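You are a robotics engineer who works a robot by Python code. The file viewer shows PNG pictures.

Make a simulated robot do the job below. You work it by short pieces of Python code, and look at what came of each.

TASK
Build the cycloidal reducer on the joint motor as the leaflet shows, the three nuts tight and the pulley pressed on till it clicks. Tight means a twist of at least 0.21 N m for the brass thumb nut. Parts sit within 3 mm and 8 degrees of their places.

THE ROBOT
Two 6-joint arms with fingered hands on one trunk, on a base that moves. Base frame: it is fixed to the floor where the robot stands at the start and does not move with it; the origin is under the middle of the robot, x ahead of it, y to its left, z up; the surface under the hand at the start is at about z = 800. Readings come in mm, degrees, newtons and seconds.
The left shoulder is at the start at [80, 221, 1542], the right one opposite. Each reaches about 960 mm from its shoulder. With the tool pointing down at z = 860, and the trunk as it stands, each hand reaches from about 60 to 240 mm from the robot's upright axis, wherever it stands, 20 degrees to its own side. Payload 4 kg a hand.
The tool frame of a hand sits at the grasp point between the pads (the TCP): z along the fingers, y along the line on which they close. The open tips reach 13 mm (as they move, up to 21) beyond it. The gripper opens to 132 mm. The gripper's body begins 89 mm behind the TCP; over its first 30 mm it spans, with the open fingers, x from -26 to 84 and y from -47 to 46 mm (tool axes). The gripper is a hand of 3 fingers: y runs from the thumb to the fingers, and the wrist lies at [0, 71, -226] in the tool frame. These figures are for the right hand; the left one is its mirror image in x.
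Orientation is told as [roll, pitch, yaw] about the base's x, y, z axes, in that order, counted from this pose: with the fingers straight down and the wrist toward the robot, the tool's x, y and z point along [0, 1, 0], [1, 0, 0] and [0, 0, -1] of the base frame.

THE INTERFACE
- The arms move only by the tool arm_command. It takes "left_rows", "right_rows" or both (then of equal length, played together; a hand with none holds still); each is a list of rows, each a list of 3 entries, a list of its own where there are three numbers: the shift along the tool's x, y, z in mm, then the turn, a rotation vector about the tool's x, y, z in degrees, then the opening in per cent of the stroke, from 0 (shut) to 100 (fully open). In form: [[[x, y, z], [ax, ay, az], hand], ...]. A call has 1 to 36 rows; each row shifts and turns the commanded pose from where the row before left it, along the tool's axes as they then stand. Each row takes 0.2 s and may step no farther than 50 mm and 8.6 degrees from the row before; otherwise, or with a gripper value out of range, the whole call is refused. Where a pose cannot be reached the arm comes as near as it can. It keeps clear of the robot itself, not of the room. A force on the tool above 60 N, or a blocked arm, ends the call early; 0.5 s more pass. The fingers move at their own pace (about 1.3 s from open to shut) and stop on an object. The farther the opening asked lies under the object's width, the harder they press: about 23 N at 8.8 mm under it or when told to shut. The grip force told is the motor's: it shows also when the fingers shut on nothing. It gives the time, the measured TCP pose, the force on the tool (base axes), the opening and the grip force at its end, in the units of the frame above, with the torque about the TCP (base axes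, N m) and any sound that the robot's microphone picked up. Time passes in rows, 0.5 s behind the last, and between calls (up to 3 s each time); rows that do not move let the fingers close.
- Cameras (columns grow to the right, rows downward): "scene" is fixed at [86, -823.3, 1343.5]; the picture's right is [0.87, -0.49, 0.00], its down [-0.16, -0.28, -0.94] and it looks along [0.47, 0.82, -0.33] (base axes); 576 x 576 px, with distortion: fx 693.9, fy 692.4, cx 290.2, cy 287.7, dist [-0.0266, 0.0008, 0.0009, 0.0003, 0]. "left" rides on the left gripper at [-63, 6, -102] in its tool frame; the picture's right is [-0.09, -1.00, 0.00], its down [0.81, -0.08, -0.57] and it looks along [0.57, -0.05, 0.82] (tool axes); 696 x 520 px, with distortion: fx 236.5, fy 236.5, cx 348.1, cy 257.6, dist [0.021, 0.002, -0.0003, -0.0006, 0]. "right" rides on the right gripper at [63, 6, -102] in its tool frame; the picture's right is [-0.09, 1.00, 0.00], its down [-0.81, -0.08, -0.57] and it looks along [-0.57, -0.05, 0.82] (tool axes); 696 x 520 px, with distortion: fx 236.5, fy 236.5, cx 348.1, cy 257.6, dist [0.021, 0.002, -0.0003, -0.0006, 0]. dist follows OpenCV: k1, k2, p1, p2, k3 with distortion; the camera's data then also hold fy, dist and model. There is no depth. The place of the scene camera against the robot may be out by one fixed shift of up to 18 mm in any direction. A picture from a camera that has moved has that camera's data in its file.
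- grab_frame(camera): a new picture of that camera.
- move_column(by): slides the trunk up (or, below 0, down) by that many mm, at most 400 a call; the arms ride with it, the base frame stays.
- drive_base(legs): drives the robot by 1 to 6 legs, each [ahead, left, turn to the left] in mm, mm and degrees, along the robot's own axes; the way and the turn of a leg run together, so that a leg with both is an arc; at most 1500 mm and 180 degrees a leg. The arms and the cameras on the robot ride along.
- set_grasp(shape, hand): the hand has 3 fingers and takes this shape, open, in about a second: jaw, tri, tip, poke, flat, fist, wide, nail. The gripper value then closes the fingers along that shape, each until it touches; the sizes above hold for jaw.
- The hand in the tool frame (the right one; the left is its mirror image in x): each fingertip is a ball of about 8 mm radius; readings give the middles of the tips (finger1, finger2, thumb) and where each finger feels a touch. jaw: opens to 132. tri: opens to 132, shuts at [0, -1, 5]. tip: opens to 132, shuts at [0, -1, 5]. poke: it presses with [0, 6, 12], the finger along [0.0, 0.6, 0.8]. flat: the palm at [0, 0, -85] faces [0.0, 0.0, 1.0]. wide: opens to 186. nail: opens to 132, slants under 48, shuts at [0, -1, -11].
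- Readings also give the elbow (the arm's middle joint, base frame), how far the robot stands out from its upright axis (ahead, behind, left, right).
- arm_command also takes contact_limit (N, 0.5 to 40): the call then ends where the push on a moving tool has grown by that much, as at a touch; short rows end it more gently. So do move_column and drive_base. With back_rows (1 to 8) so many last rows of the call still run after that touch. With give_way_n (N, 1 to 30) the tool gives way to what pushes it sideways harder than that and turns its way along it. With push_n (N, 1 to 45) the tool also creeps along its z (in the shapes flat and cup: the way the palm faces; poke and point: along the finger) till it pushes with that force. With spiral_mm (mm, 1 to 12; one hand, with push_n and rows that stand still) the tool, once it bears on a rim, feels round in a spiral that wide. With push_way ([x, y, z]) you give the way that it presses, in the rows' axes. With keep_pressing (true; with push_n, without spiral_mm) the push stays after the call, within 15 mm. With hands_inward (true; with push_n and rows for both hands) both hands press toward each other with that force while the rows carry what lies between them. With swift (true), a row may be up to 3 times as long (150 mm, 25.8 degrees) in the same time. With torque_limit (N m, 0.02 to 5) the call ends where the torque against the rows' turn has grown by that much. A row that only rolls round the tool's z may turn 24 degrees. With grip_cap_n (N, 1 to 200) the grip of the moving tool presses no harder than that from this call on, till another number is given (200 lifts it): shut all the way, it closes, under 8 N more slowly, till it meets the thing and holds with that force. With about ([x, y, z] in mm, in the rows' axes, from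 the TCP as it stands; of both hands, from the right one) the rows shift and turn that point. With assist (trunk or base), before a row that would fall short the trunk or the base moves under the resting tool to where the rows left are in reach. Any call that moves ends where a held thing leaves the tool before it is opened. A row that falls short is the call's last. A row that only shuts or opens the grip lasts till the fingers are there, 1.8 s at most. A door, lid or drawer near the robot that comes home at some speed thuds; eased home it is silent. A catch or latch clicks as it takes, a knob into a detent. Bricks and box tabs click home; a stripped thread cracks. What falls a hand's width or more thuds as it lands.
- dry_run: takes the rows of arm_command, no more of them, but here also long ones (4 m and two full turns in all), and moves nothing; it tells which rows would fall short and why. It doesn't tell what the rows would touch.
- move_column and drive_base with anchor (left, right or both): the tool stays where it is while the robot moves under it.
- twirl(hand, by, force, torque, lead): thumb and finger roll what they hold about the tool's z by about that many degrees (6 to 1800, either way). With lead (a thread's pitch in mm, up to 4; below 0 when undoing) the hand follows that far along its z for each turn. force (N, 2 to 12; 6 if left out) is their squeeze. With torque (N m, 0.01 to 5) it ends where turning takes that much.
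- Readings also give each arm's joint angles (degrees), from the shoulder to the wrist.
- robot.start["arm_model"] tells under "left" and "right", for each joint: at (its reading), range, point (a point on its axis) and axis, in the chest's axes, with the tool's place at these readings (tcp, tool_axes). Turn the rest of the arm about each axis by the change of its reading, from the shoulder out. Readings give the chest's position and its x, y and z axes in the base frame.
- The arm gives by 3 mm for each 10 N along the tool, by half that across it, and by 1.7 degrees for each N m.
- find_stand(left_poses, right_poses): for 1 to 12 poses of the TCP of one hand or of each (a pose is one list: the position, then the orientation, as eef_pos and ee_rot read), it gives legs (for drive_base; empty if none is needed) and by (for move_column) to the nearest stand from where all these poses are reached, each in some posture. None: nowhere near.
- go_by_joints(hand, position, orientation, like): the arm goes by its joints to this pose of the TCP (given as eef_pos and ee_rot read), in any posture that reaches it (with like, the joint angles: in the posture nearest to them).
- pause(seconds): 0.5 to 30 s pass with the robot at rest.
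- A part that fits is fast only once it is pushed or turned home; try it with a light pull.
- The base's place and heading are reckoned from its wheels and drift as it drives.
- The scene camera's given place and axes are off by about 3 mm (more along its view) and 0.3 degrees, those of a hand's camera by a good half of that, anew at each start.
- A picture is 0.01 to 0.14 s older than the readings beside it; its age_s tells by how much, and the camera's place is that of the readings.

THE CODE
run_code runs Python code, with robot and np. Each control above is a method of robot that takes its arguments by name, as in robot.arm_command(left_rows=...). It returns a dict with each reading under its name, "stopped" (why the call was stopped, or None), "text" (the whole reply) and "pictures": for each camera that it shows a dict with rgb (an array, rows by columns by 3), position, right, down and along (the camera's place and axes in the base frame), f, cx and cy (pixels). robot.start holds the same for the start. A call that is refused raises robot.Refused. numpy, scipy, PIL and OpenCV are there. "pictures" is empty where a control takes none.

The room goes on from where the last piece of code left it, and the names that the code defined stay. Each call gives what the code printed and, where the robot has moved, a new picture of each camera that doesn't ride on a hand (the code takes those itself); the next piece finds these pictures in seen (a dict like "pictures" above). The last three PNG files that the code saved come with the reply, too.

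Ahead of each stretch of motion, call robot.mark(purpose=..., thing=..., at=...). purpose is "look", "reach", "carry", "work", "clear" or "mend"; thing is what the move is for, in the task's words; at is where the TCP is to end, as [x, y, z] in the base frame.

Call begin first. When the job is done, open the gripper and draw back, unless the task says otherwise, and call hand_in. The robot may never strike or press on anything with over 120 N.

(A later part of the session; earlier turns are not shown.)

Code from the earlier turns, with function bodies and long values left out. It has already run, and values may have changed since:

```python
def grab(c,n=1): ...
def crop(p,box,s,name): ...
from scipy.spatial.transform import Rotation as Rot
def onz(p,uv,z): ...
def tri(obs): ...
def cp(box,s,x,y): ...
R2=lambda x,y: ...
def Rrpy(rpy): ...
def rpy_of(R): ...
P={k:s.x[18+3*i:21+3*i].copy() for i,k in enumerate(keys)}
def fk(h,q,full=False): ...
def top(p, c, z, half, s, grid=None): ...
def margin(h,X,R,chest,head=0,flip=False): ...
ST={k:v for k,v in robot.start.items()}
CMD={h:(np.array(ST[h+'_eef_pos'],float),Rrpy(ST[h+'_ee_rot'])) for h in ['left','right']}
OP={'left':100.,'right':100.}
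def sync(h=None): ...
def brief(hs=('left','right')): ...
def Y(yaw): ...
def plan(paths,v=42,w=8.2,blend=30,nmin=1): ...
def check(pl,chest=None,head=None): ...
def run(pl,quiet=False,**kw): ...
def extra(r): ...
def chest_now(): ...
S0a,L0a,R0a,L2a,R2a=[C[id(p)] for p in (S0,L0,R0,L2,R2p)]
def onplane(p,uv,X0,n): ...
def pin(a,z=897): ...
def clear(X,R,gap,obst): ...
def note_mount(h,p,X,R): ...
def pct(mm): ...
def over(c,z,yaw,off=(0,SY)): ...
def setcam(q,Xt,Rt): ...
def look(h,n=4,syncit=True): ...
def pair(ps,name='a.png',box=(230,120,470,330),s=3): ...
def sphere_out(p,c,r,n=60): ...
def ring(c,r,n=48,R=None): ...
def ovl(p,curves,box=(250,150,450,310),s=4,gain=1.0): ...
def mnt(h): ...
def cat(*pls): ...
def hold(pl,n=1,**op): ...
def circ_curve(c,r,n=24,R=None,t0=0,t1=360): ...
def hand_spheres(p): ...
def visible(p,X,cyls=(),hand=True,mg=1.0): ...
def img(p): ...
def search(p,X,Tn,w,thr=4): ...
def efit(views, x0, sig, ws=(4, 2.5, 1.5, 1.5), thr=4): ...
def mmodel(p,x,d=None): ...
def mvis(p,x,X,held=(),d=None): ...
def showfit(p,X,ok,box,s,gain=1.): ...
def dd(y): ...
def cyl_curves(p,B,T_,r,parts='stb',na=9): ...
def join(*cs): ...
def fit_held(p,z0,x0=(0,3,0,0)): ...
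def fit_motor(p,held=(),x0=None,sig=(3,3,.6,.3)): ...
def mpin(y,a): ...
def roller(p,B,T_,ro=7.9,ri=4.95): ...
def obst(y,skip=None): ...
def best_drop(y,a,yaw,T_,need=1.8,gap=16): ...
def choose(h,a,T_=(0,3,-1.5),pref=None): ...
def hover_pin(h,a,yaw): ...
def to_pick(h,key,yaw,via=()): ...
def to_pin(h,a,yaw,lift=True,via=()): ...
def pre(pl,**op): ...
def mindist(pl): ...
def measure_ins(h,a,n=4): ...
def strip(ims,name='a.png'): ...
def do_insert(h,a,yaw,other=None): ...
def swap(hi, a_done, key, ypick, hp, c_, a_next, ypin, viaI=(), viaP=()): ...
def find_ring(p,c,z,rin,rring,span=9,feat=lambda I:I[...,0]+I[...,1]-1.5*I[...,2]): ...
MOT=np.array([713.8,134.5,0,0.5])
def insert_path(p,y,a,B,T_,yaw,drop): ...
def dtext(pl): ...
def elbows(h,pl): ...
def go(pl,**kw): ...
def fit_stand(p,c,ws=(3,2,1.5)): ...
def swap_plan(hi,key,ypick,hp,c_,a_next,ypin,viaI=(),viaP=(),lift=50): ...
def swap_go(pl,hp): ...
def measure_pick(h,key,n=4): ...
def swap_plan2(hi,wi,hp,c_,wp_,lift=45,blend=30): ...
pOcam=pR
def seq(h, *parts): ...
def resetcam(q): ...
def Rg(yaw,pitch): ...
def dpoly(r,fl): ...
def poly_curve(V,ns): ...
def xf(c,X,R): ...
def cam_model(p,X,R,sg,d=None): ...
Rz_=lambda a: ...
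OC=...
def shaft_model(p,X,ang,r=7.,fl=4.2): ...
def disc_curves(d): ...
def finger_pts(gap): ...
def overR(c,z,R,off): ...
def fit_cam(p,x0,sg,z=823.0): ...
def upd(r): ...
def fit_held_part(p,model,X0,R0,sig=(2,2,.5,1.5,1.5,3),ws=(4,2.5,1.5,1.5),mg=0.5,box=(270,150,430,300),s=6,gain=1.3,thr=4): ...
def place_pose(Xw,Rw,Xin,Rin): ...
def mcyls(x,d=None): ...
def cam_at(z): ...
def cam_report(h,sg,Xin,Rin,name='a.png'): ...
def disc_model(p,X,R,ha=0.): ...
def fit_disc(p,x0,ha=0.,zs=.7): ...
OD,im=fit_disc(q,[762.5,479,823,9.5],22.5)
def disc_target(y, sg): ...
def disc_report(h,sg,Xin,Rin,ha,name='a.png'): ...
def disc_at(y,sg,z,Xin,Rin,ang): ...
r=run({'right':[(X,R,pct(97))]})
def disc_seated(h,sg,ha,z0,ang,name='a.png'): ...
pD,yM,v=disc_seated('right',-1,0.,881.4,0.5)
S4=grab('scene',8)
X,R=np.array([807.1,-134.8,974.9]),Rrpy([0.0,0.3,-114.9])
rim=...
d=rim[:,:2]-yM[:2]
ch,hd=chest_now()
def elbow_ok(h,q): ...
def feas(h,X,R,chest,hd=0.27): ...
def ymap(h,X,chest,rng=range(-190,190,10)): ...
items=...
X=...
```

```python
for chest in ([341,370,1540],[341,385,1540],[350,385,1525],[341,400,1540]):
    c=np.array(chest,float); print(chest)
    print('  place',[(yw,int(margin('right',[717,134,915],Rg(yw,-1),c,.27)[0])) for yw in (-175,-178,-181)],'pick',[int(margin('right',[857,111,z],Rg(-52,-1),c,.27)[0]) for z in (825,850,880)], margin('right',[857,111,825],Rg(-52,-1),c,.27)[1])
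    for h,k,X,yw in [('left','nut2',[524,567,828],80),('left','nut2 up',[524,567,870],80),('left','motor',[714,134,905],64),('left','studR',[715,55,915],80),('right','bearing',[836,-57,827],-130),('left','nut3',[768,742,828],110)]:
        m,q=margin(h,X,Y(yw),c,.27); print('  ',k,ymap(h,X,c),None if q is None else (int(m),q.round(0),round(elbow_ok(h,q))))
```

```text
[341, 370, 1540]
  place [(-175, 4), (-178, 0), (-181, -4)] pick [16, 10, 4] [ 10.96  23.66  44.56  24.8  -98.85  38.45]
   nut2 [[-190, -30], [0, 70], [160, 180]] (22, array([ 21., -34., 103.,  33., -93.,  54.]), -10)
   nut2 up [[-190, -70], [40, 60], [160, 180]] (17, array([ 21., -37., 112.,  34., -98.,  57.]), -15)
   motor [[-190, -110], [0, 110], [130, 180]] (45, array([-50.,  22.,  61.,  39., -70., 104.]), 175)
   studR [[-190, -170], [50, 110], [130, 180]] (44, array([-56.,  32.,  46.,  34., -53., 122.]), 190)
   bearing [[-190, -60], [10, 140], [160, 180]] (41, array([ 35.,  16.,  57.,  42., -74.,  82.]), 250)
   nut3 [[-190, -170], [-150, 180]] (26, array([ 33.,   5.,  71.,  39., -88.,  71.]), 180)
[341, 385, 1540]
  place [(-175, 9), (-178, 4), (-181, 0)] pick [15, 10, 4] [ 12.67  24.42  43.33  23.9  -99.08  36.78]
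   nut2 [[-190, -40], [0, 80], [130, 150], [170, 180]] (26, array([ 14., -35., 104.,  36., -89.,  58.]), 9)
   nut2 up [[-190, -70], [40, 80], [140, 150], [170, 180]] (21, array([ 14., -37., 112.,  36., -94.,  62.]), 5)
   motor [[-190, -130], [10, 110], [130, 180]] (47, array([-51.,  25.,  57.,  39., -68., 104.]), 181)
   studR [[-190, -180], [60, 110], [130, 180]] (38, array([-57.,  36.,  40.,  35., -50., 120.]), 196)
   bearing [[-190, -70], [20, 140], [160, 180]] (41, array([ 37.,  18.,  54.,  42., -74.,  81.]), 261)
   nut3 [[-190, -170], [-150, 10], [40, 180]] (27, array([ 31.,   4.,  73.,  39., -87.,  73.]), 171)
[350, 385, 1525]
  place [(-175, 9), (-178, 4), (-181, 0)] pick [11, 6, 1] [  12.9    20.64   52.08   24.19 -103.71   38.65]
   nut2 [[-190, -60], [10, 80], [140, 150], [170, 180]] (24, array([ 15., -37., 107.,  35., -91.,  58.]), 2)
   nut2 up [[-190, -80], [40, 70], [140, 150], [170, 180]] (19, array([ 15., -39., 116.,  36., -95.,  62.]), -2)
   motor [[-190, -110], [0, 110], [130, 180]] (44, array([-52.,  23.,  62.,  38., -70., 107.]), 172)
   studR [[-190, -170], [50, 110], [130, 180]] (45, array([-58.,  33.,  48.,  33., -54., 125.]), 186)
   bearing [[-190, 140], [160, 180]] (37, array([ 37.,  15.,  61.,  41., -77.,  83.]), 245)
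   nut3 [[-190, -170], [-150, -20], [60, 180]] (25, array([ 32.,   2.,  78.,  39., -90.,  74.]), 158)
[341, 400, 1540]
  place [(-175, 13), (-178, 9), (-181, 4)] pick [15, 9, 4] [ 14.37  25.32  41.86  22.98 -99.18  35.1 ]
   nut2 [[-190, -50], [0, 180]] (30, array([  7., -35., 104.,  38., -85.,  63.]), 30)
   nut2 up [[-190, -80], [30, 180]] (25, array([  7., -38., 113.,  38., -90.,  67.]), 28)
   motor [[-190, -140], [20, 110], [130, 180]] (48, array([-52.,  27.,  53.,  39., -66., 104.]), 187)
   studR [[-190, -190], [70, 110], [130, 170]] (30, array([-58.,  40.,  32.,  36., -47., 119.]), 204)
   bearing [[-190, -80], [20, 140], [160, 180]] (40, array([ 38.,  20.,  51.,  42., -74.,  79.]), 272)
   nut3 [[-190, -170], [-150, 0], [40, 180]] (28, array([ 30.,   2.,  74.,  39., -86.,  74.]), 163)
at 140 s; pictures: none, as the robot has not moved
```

```python
X,R=CMD['right']; occ=OC[:2]-3.45*np.array([-np.sin(np.radians(OC[2])),np.cos(np.radians(OC[2]))]); print(occ)
RpC=Rg(-52,-1.2); t=overR(occ,852,RpC,(-0.3,0.8))
pl=plan({'right':[(X+[0,0,38],R,pct(90)),([838,118,935],Rg(-80,-1),pct(45)),(t+[0,0,30],Rg(-58,-1),pct(40)),(t,RpC,pct(38))]},blend=25); check(pl)
robot.mark(purpose='reach',thing='orange cam',at=list(t)); r=go(pl)
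pre_R=look('right',3); OC2,occ2,im=fit_cam(pre_R,OC[:3],-1,822.8); print(occ2)
robot.mark(purpose='reach',thing='orange cam (sidestep so the wrist can turn it onto the shaft)',at=list(t))
r=upd(robot.drive_base(legs=[[0,110,0]],anchor='both')); sync(); extra(r); brief()
pR=look('right',6); OC3,occ3,im=fit_cam(pR,OC2,-1,822.8); print(occ3,occ3-occ2)
pL=look('left',4); OD2,im2=fit_disc(pL,OD,22.5); strip([im,im2]); crop(pR,(0,0,696,520),1.6,'b.png')
```

```text
[856.35 111.14]
right 13 margins [32, 31, 35, 35, 30, 25, 20, 16, 13, 12, 11, 12, 14] end q [   0.37   18.73   57.18   30.11 -100.88   51.09]
right pos [855.  113.6 853. ] rot [0.2, -1.4, -52.1] d(cmd) [-1.03  1.57  1.  ] [-0.03 -0.28 -0.1 ] F [0.2, 0.4, 1.0] T [0.01, -0.01, -0.01] gap 38.6 grip 0.1
t 143.3 stopped None chest [342.3, 281.7, 1539.2]
  > right joints allow a turn about the tool's z of: [110.0, -230.0]
cam [ 857.88  107.94 -144.63] 92 0.13 [0.05 0.05 1.07]
[855.88 110.75]
left pos [760.6 483.2 846.1] rot [0.2, -0.8, 48.8] d(cmd) [0. 0. 0.] [0. 0. 0.] F [0.2, 0.8, -0.2] T [0.0, -0.01, 0.01] gap 105.2 grip 0.0
right pos [857.1 111.4 851.8] rot [-0.1, -1.4, -52.0] d(cmd) [0. 0. 0.] [0. 0. 0.] F [-0.1, -0.2, 0.1] T [-0.01, 0.01, -0.04] gap 38.8 grip 0.0
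t 146.2 stopped None chest [342.0, 389.1, 1540.6]
cam [ 859.22  108.77 -144.72] 91 0.12 [0.05 0.05 1.04]
[857.23 111.59] [1.35 0.84]
disc [761.57 480.02 822.48   7.84] 312 0.12 [0.02 0.02 0.05 0.04]
at 146 s; pictures: scene, a.png, b.png
```

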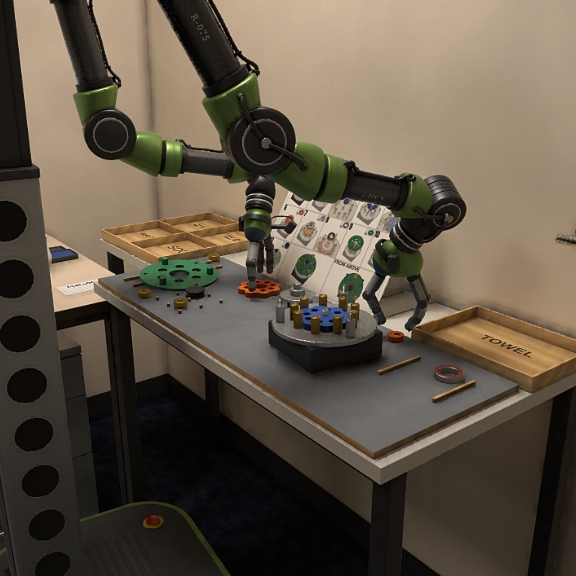

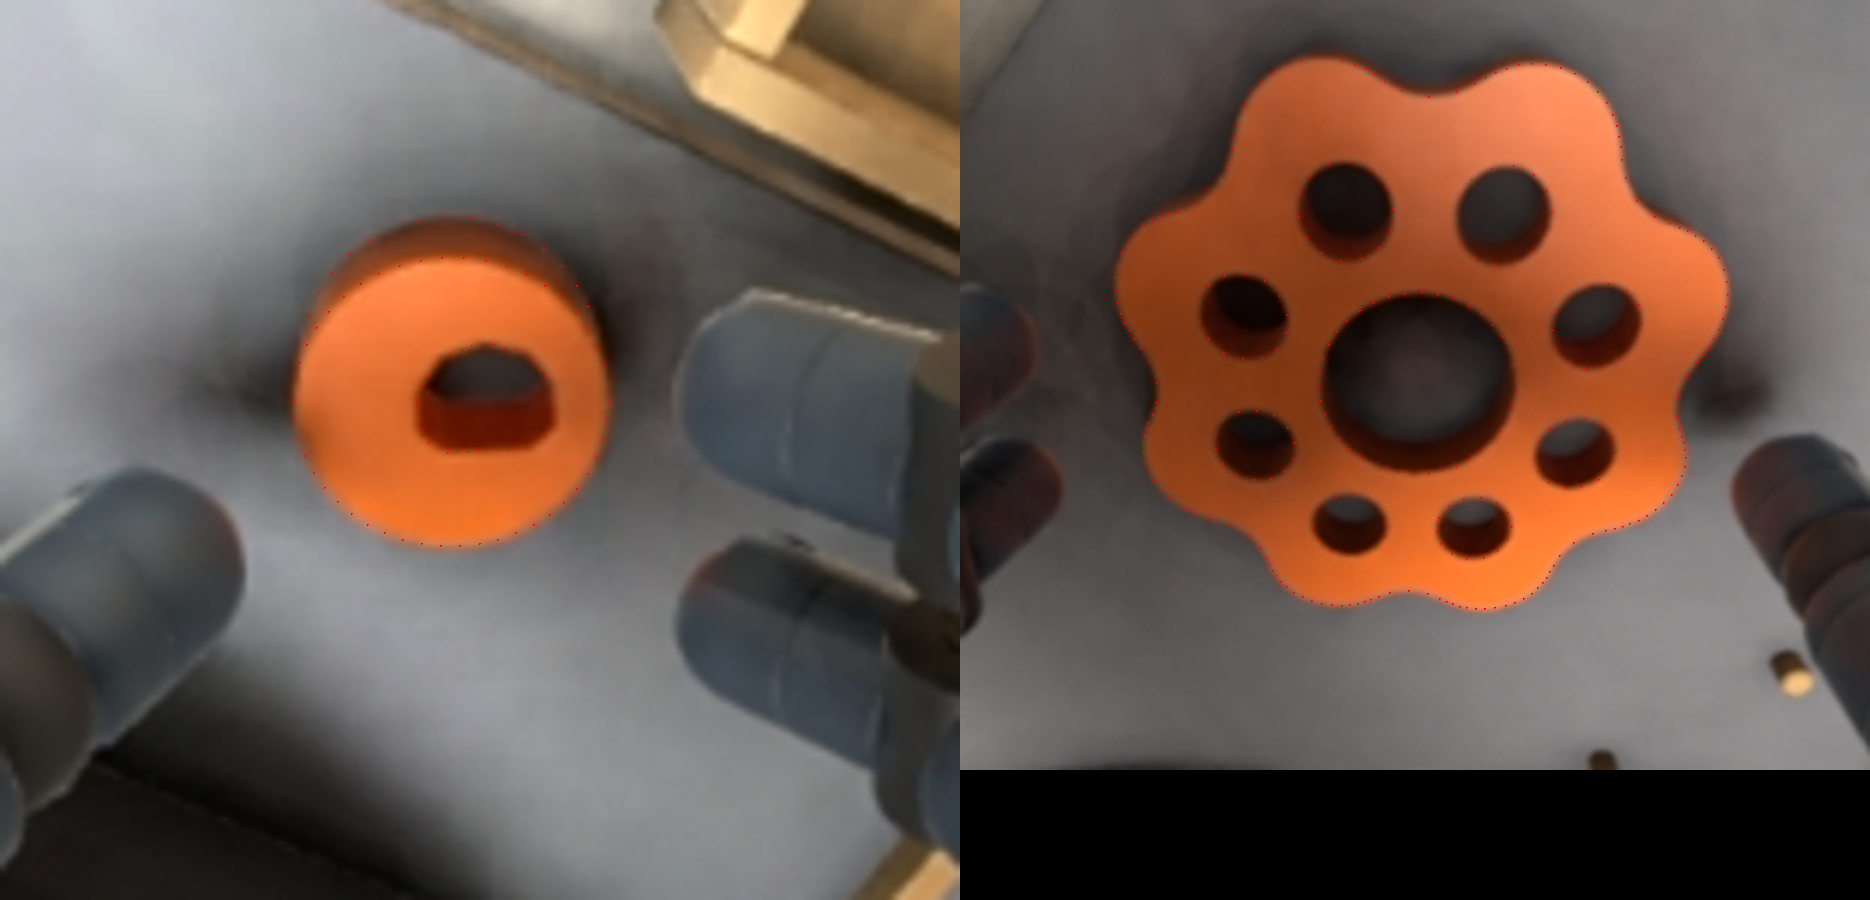

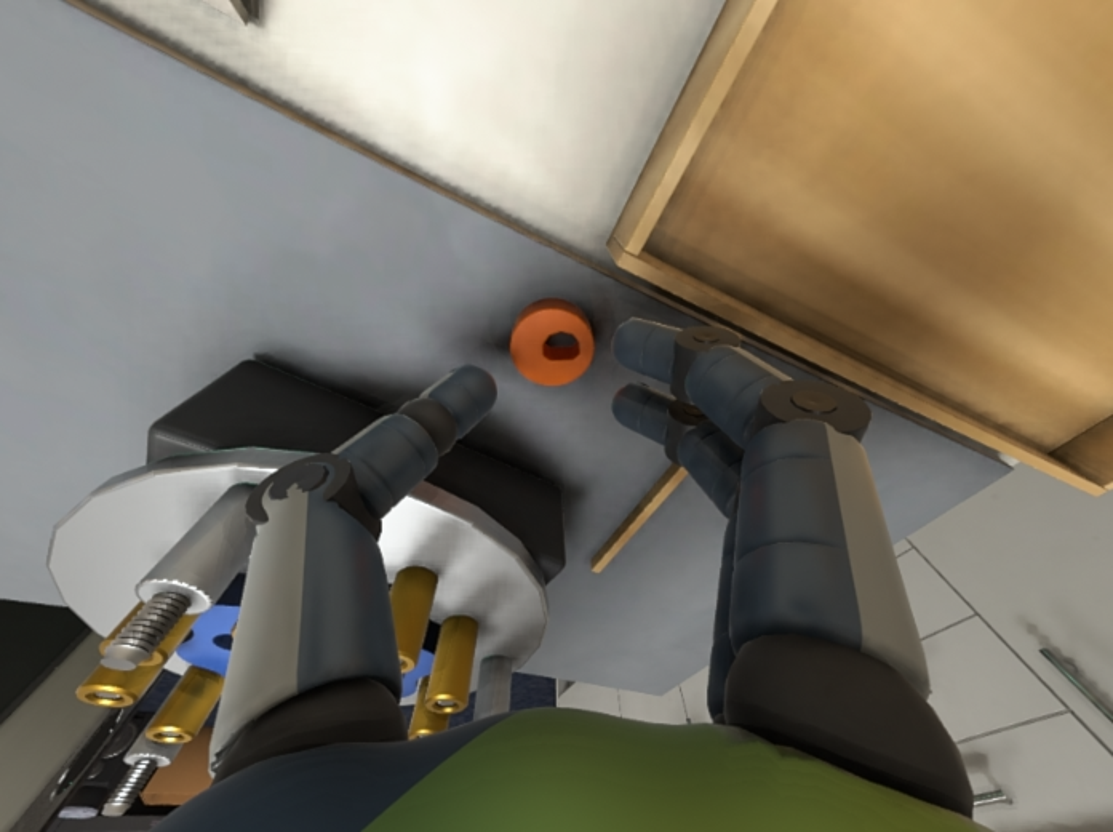

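```python
g=overR(occ3,824,RpC,(-0.3,0.3))
pl=plan({'right':[(g+[0,0,16],RpC),(g+[0,0,6],RpC)]},v=5,blend=3)
pl['right']+=[(g+[0,0,z],RpC,OP['right']) for z in (5,4,3,2,1,0)]
robot.mark(purpose='reach',thing='orange cam (grip)',at=list(g+[0,0,3])); r=go(pl,contact_limit=3)
assert abs(ST['right_eef_pos'][2]-827)<2.5
X,R=CMD['right']; r=run({'right':[(X,R,OP['right']),(X,R,0.)]},push_n=2,grip_cap_n=12); print(ST['right_fingertips'],ST.get('right_touch'))
pR=look('right',6)
m=lambda y:cam_model(pR,np.array([y[0],y[1],y[3]]),Rz_(y[2]),-1)
y,inf=efit([(pR,m,lambda y,X:visible(pR,X))],[*OC3,822.8],[3,3,3,.7],ws=(5,3,2,1.5)); print(y,inf['sd'])
showfit(pR,m(y)[0],inf['D'][0][0],(270,150,430,300),6,1.2).save('a.png')
camX=pR['R'].T@(np.array([y[0],y[1],y[3]])-pR['X']); camR=pR['R'].T@Rz_((y[2]-144.6)/2); print(camX)
```

```text
right pos [856.  112.4 828. ] rot [-0.1, -1.4, -52.0] d(cmd) [0. 0. 0.] [0. 0. 0.] F [-0.7, -0.8, 1.8] T [0.02, -0.01, 0.03] gap 37.6 grip 0.1
t 149.3 stopped stopped in row 12 (right hand): the force on the tool changed by as much as was asked; the commanded pose now lies on the row's line, as far along as the tool got chest [342.1, 389.5, 1540.6]
  > right joints allow a turn about the tool's z of: [130.0, -220.0]
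  > stopped in row 12 (right hand): the force on the tool changed by as much as was asked; the commanded pose now lies on the row's line, as far along as the tool got
right pos [856.  112.2 827.7] rot [-0.1, -1.2, -52.1] d(cmd) [0. 0. 0.] [0. 0. 0.] F [0.7, 0.1, 0.6] T [-0.02, 0.02, 0.01] gap 24.5 grip 9.2
t 150.7 stopped None chest [342.0, 389.7, 1540.0]
[[11.9, 21.4, 5.3], [-12.0, 19.7, 4.6], [-0.4, -21.3, 4.1]] [[9.0, 15.2, 4.7], [-8.2, 15.1, 5.0], [1.1, -13.6, 4.3]]
[ 858.92  107.24 -144.29  823.61] [0.12 0.09 0.98 0.22]
[-0.71  4.57  3.96]
at 151 s; pictures: scene, a.png
```

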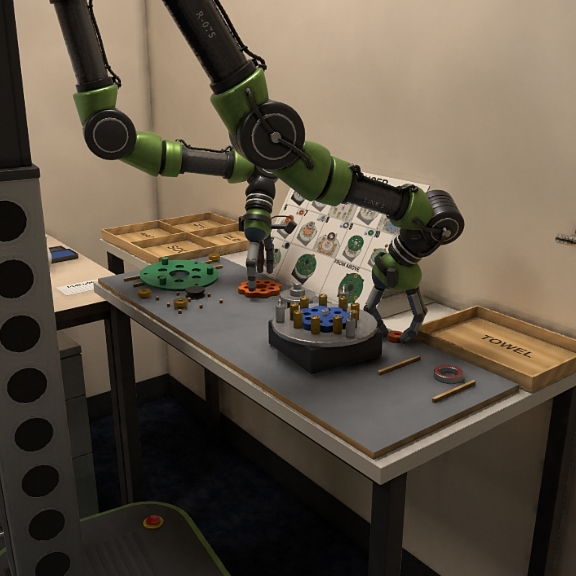

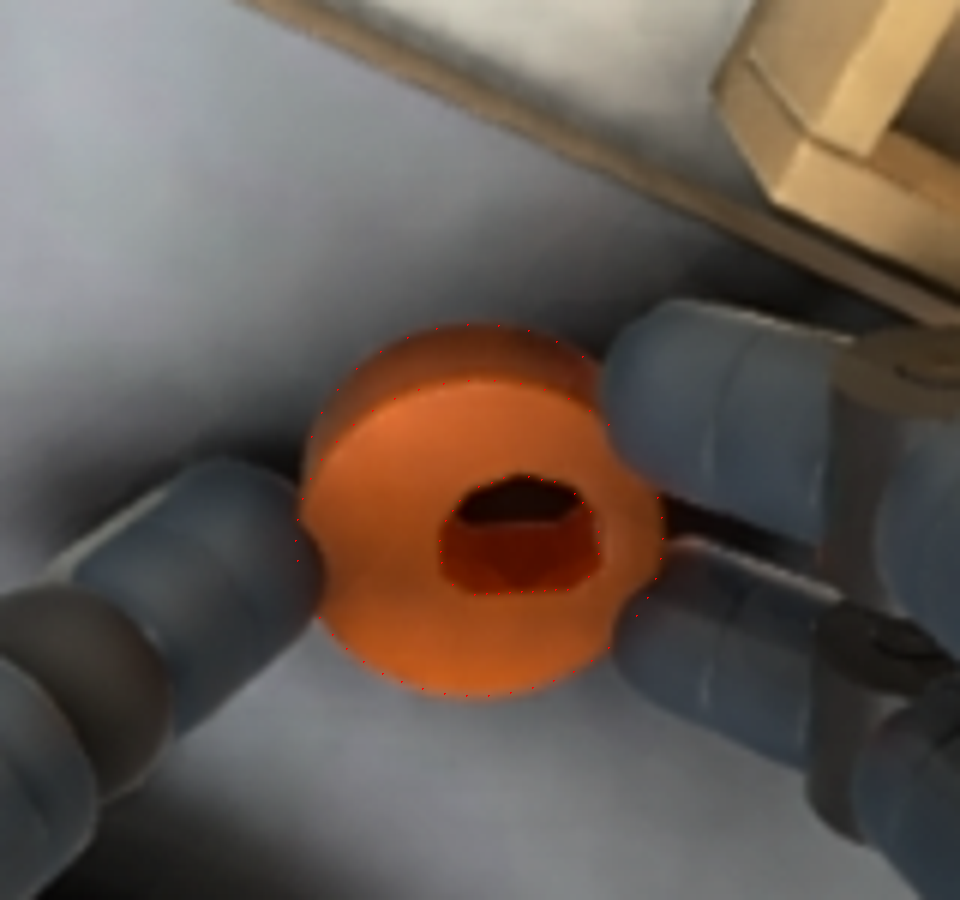

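```python
MOT=np.array([714.3,134.5,0,0.5])
Xh,Rh=place_pose([MOT[0],MOT[1],891.5+5+12],Rz_(90.4),camX,camR); print(Xh,rpy_of(Rh))
X,R=CMD['right']
pl=plan({'right':[(X+[0,0,22],R),([853,112,905],Rg(-72,-1.2)),([825,118,950],Rg(-100,-1.2)),(Xh+[20,0,38],Rg(-160,-1.2)),(Xh+[0,0,25],Rh),(Xh,Rh)]},blend=25)
pl['right'].insert(0,(X+[0,0,4],R,0.)); check(pl)
robot.mark(purpose='carry',thing='orange cam to the shaft',at=list(Xh)); r=go(pl)
pR,camX2,camR2,yM=cam_report('right',-1,camX,camR)
```

```text
[718.98 134.01 912.35] [  -0.15   -1.24 -177.18]
right 19 margins [14, 10, 8, 7, 8, 10, 12, 15, 20, 24, 29, 34, 37, 35, 31, 22, 12, 6, 7] end q [  9.66 -21.82 111.55   9.68 -52.25 164.57]
right pos [716.6 137.1 913.1] rot [0.0, -1.0, -177.1] d(cmd) [-2.38  3.09  0.75] [-0.14 -0.25  0.08] F [0.2, -1.0, -1.0] T [0.02, -0.01, 0.01] gap 25.4 grip 11.9
t 155.1 stopped None chest [340.5, 391.2, 1539.9]
  > right joints allow a turn about the tool's z of: [0.0, -100.0]
in hand: change [ 0.5   0.05 -0.94 -0.16  0.34 -0.86] n 78 0.16 sd [0.16 0.06 0.27 0.55 0.42 0.92]
right motor [713.92 135.49   0.83   0.57] n 270 0.33 [0.02 0.02 0.09 0.02]
hole [711.91 136.81 910.13] foot z 897.3025433386119 offset [-2.01  1.32] angle 89.60524395309564
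at 155 s; pictures: scene, a.png
```

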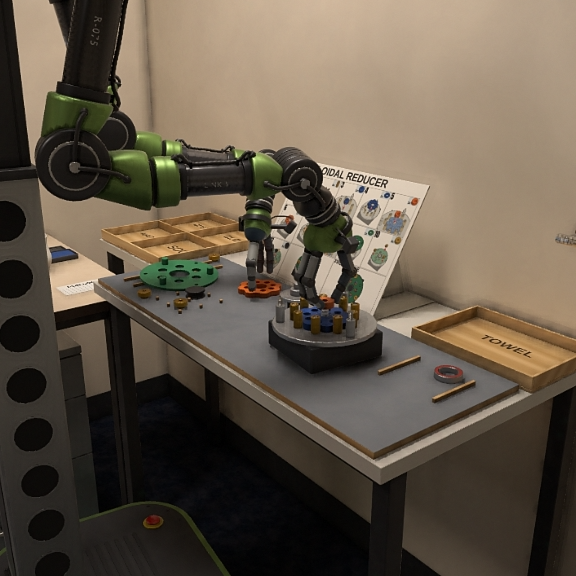

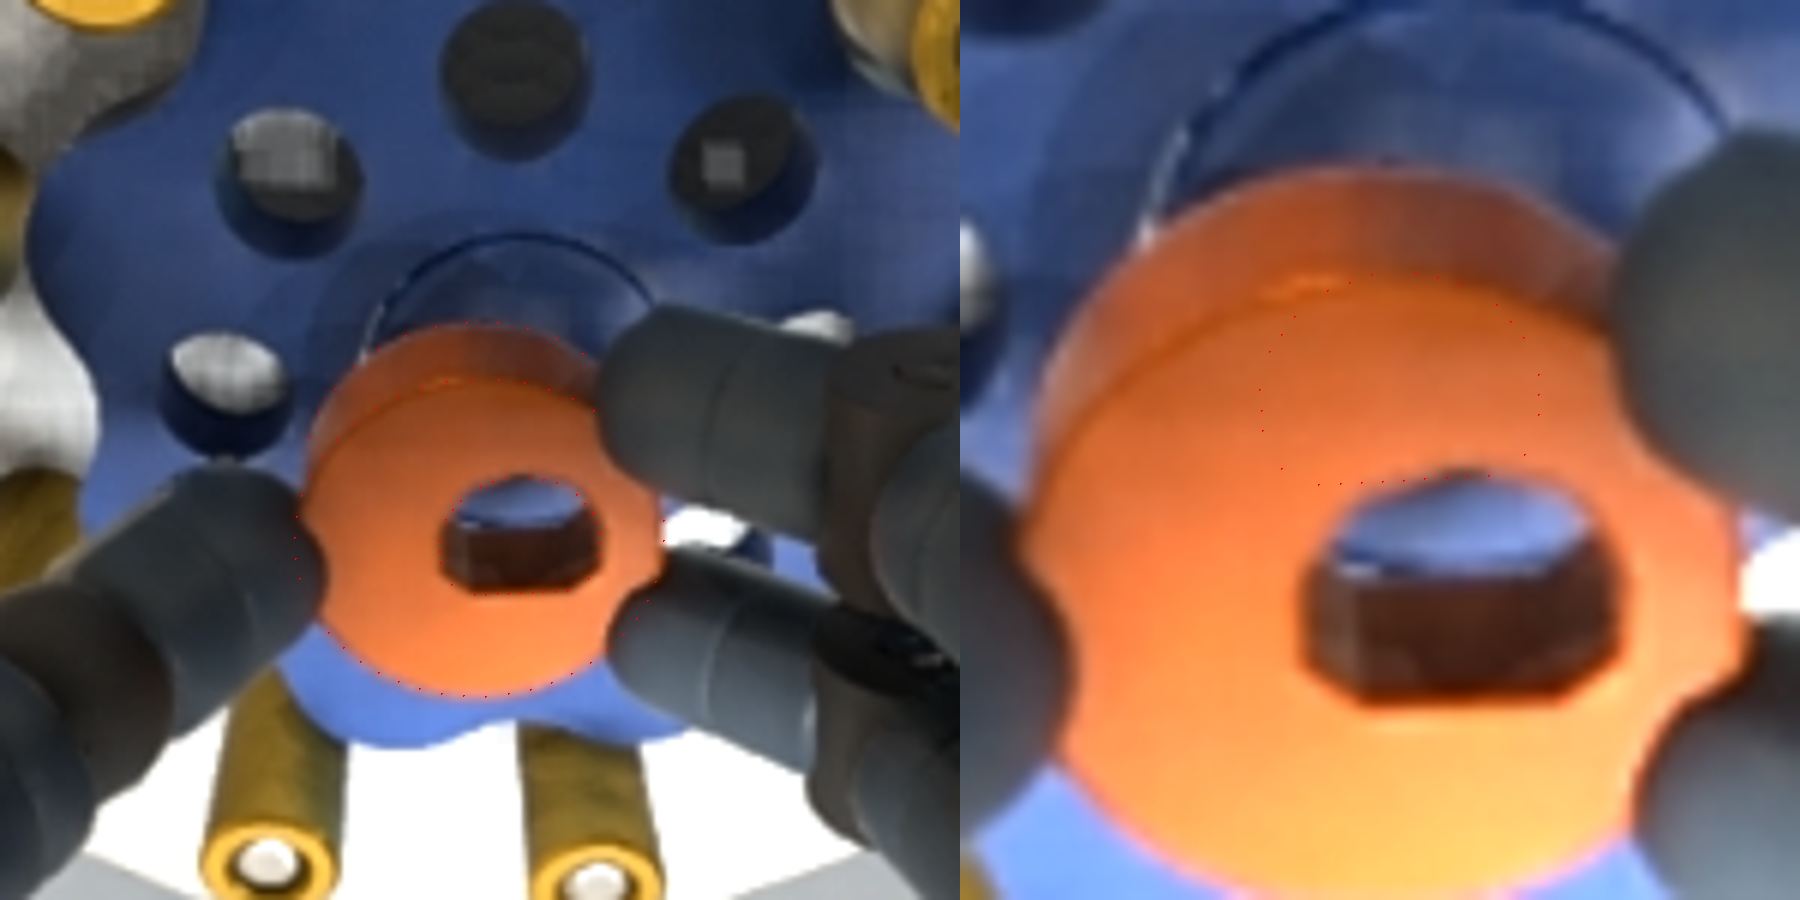

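```python
def along_sight(h,Xin,z):
    t=mnt(h)[0]; return t+(Xin-t)*(z-t[2])/(Xin[2]-t[2])
camX=along_sight('right',camX2,4.4); print(camX)
cw=pR['X']+pR['R']@camX; cy=[c[:5] for c in mcyls(yM)]+[(cw[0]+3.4,cw[1],cw[2]-12,cw[2],17.5)]
m=lambda v:disc_model(pR,np.array(v[:3]),Rz_(v[3]))
v,i2=efit([(pR,m,lambda v,X:visible(pR,X,cy))],[*disc_target(yM,-1),880.7+yM[2],-1.2],[2,2,1,2],ws=(4,2,1.5)); sh=np.array([v[0]+3.3,v[1]+0.22,v[2]-880.7]); print(v,i2['n'],i2['med'],sh,yM)
ys=(sh+yM[:3])/2; camRm=Rot.from_matrix([camR,camR2]).mean().as_matrix()
def cam_at(z): return place_pose([ys[0],ys[1],z+11.4+ys[2]],Rz_(90.4),camX,camRm)
pl=plan({'right':[cam_at(894)]},v=3)
pl['right']+=[(*cam_at(z),0.) for z in (893.3,892.5,891.7,891,890,889,888)]
robot.mark(purpose='carry',thing='orange cam onto the shaft',at=list(cam_at(880.7)[0])); r=go(pl,contact_limit=4)
pR,X2,R2_,y2=cam_report('right',-1,camX,camRm)
```

```text
[-1.04  4.61  4.4 ]
[710.74 135.44 881.2   -1.21] 162 0.14 [714.04 135.66   0.5 ] [713.92 135.49   0.83   0.57]
right pos [720.9 133.4 905.6] rot [-0.4, -1.7, -177.1] d(cmd) [0. 0. 0.] [0. 0. 0.] F [-2.3, 0.3, -0.8] T [0.0, 0.01, 0.0] gap 25.5 grip 11.9
t 157.7 stopped stopped in row 9 (right hand): the force on the tool changed by as much as was asked; the commanded pose now lies on the row's line, as far along as the tool got chest [339.4, 390.0, 1540.5]
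  > right joints allow a turn about the tool's z of: [0.0, -100.0]
  > stopped in row 9 (right hand): the force on the tool changed by as much as was asked; the commanded pose now lies on the row's line, as far along as the tool got
in hand: change [ 0.38  0.41 -0.85 -1.12 -0.41 -0.11] n 77 0.38 sd [0.17 0.06 0.29 0.59 0.45 1.  ]
right motor [713.96 134.95   0.7    0.58] n 265 0.36 [0.02 0.02 0.08 0.02]
hole [714.33 134.49 901.24] foot z 888.5353416909762 offset [ 0.37 -0.46] angle 89.98374688305763
at 158 s; pictures: scene, a.png
```

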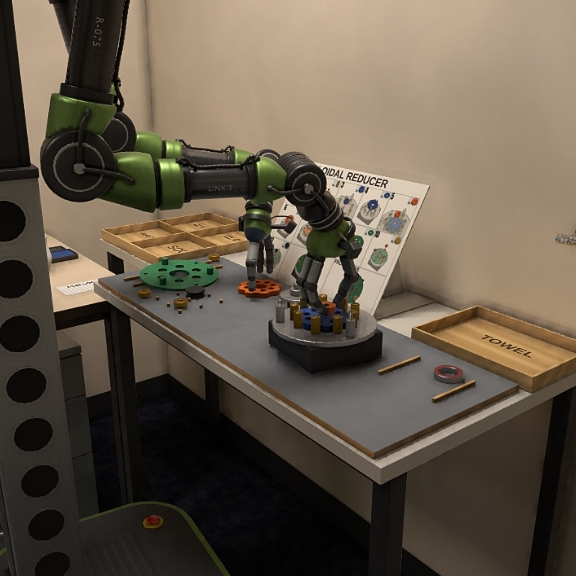

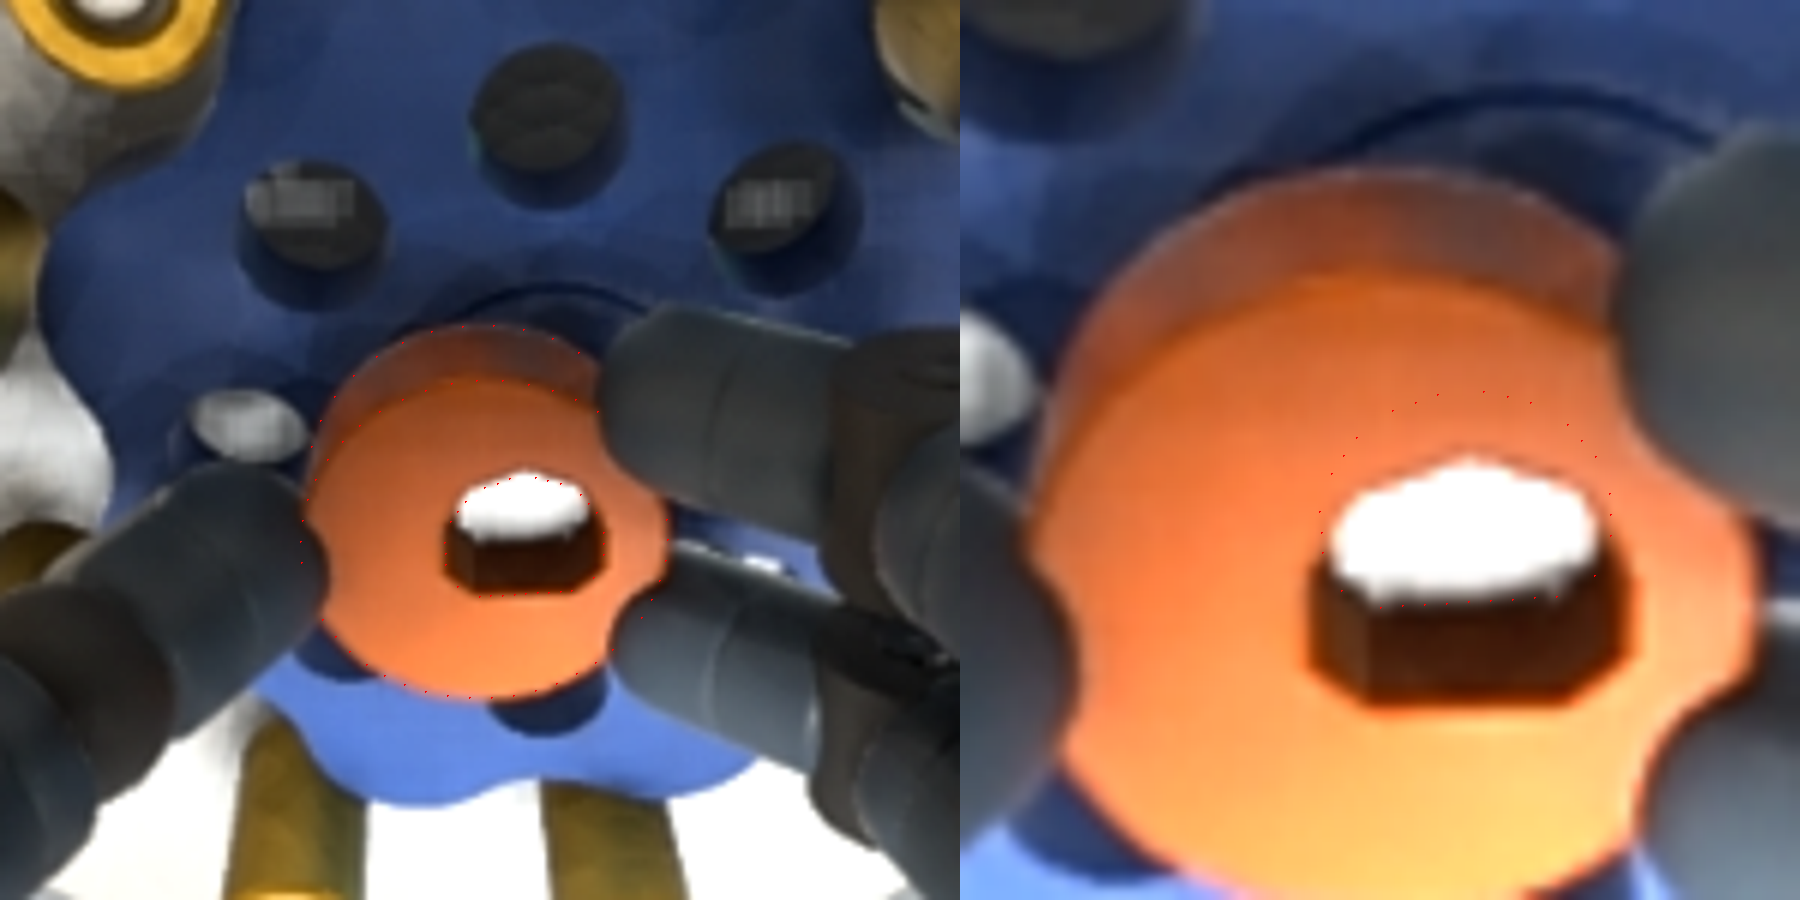

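```python
X,R=CMD['right']
pl={'right':[(X+[-0.5,0,-d],R,0.) for d in (1.5,3.5,5.5,7,8,9,10)]}
r=go(pl,contact_limit=5)
pR,X2,R2_,y2=cam_report('right',-1,camX,camRm)
```

```text
right pos [719.6 134.2 897.5] rot [-0.4, -1.5, -177.1] d(cmd) [0. 0. 0.] [0. 0. 0.] F [-1.5, 2.5, 1.9] T [-0.02, 0.01, 0.07] gap 25.4 grip 11.9
t 159.9 stopped stopped in row 7 (right hand): the force on the tool changed by as much as was asked; the commanded pose now lies on the row's line, as far along as the tool got chest [339.5, 390.5, 1540.5]
  > right joints allow a turn about the tool's z of: [0.0, -110.0]
  > stopped in row 7 (right hand): the force on the tool changed by as much as was asked; the commanded pose now lies on the row's line, as far along as the tool got
in hand: change [-0.22  0.29 -0.73 -1.02  0.21 -1.55] n 80 0.16 sd [0.17 0.06 0.28 0.53 0.44 0.94]
right motor [714.98 135.33   0.85   0.57] n 255 0.38 [0.02 0.02 0.08 0.02]
hole [715.33 135.35 893.55] foot z 880.6981406006088 offset [0.35 0.03] angle 88.5228100064339
at 160 s; pictures: scene, a.png
```

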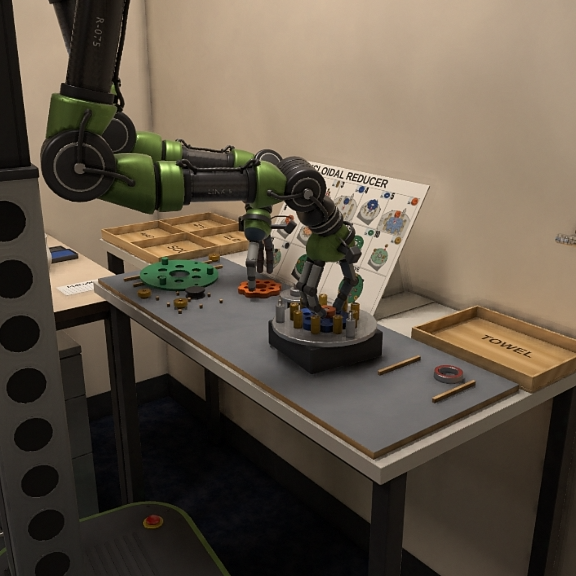

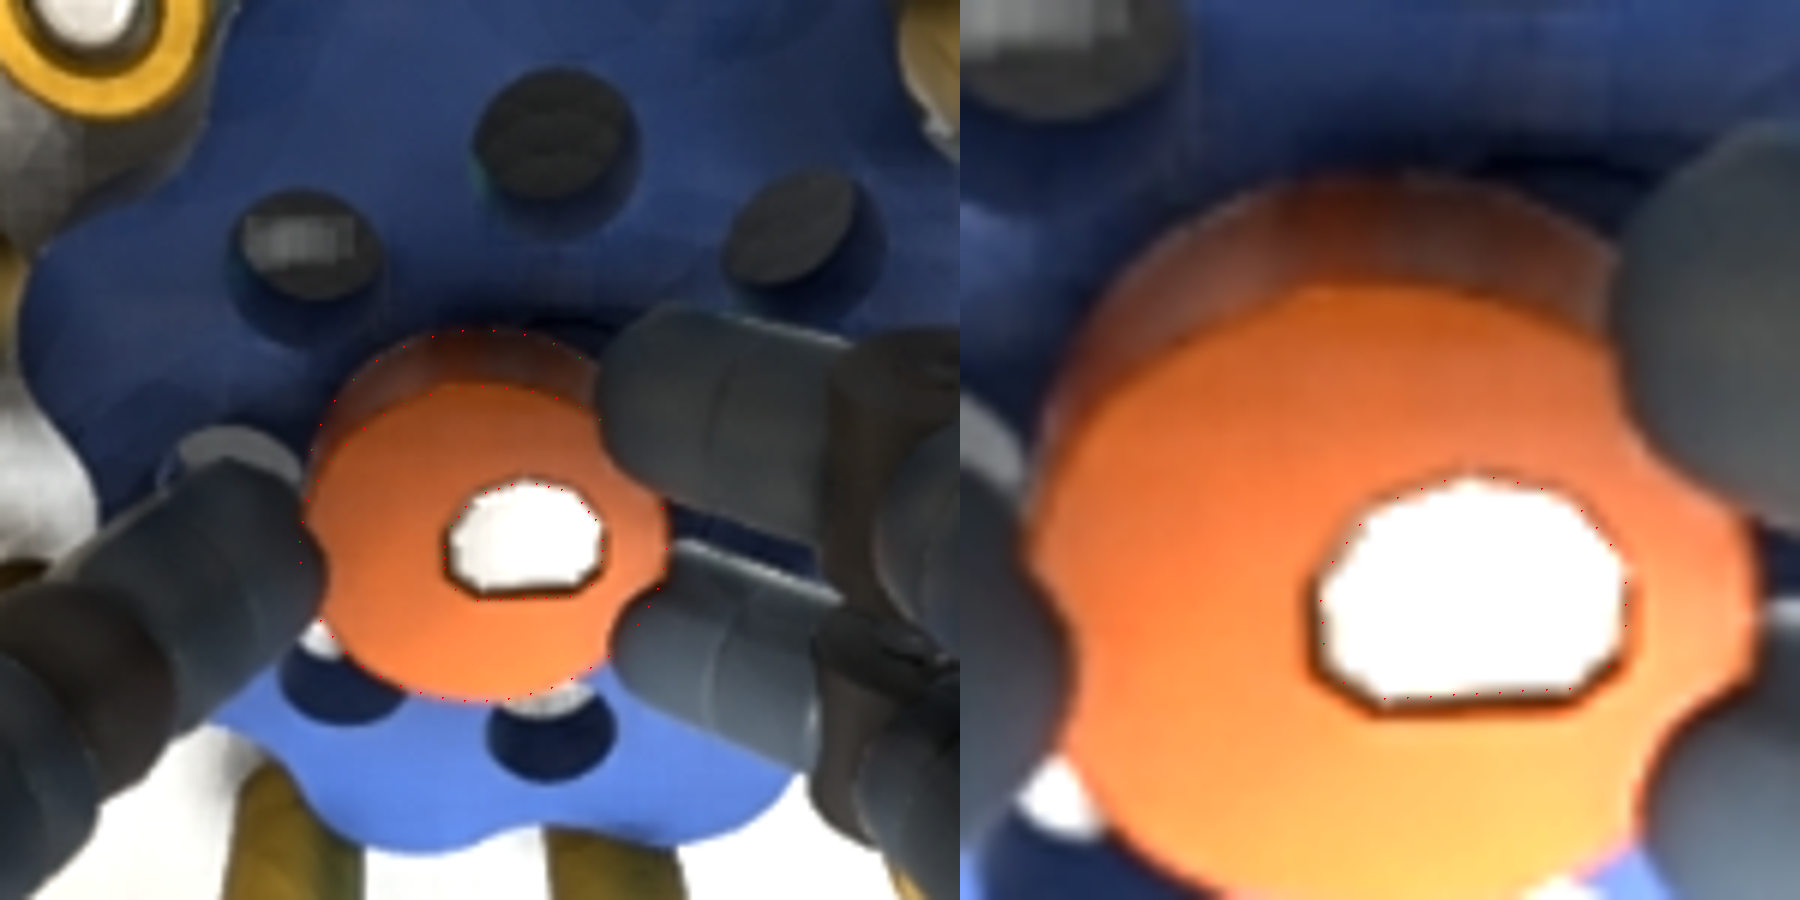

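```python
pL=look('left',4); OD2,im=fit_disc(pL,OD2,22.5)
RpO=Rg(48.8,-.7); gO=overR(OD2,830,RpO,(0,-3.2))
RpBe=Rg(-135,-1.0); tB=overR(P['bearing'],850,RpBe,(0,0)); X,R=CMD['right']
OP['right']=pct(33)
pl=plan({'right':[(X+[0,0,50],R),([800,0,935],Rg(-150,-1),pct(54)),(tB+[0,0,25],RpBe,pct(54)),(tB,RpBe,pct(54))],'left':[(gO+[0,0,10],RpO),(gO,RpO,pct(100))]},blend=25); OP['right']=0
pl=pre(pl,right=pct(33)); check(pl)
robot.mark(purpose='reach',thing='orange disc (the right hand lets go of the orange cam and goes to the bearing)',at=list(gO)); r=go(pl)
pB=look('right',6); pL=look('left',4); OD2,im=fit_disc(pL,OD2,22.5); print((OD2[:3]-pL['X'])@pL['R'])
strip([im,crop(pB,(270,140,430,300),5,'b.png')]); top(pB,P['bearing'],823,30,14,5).save('b.png')
```

```text
disc [762.4  480.7  823.25   7.85] 312 0.12 [0.02 0.02 0.05 0.04]
right 10 margins [8, 7, 15, 30, 42, 39, 36, 36, 38, 40] end q [ 36.64  15.62  61.28  40.04 -74.52  88.48]
left 10 margins [14, 14, 15, 15, 16, 16, 16, 17, 17, 17] end q [-11.36   6.37  69.96  33.59 -97.46  57.97]
right pos [838.2 -57.7 847.9] rot [0.0, -0.9, -134.7] d(cmd) [ 2.04 -0.93 -2.1 ] [ 0.07 -0.07  0.3 ] F [0.4, -0.4, -0.7] T [0.0, 0.02, -0.01] gap 54.1 grip 0.1
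left pos [762.7 482.8 830. ] rot [0.2, -0.8, 48.8] d(cmd) [-1.77 -0.27  0.  ] [0.21 0.08 0.  ] F [-0.2, -0.2, -0.6] T [0.01, -0.03, -0.04] gap 100.8 grip 0.1
t 163.2 stopped None chest [341.2, 390.6, 1540.7]
  > left joints allow a turn about the tool's z of: [240.0, -100.0]
  > right joints allow a turn about the tool's z of: [60.0, -280.0]
disc [761.61 480.86 822.66   7.83] 311 0.13 [0.02 0.02 0.04 0.04]
[-0.36 -2.43  7.27]
at 163 s; pictures: scene, a.png, b.png
```

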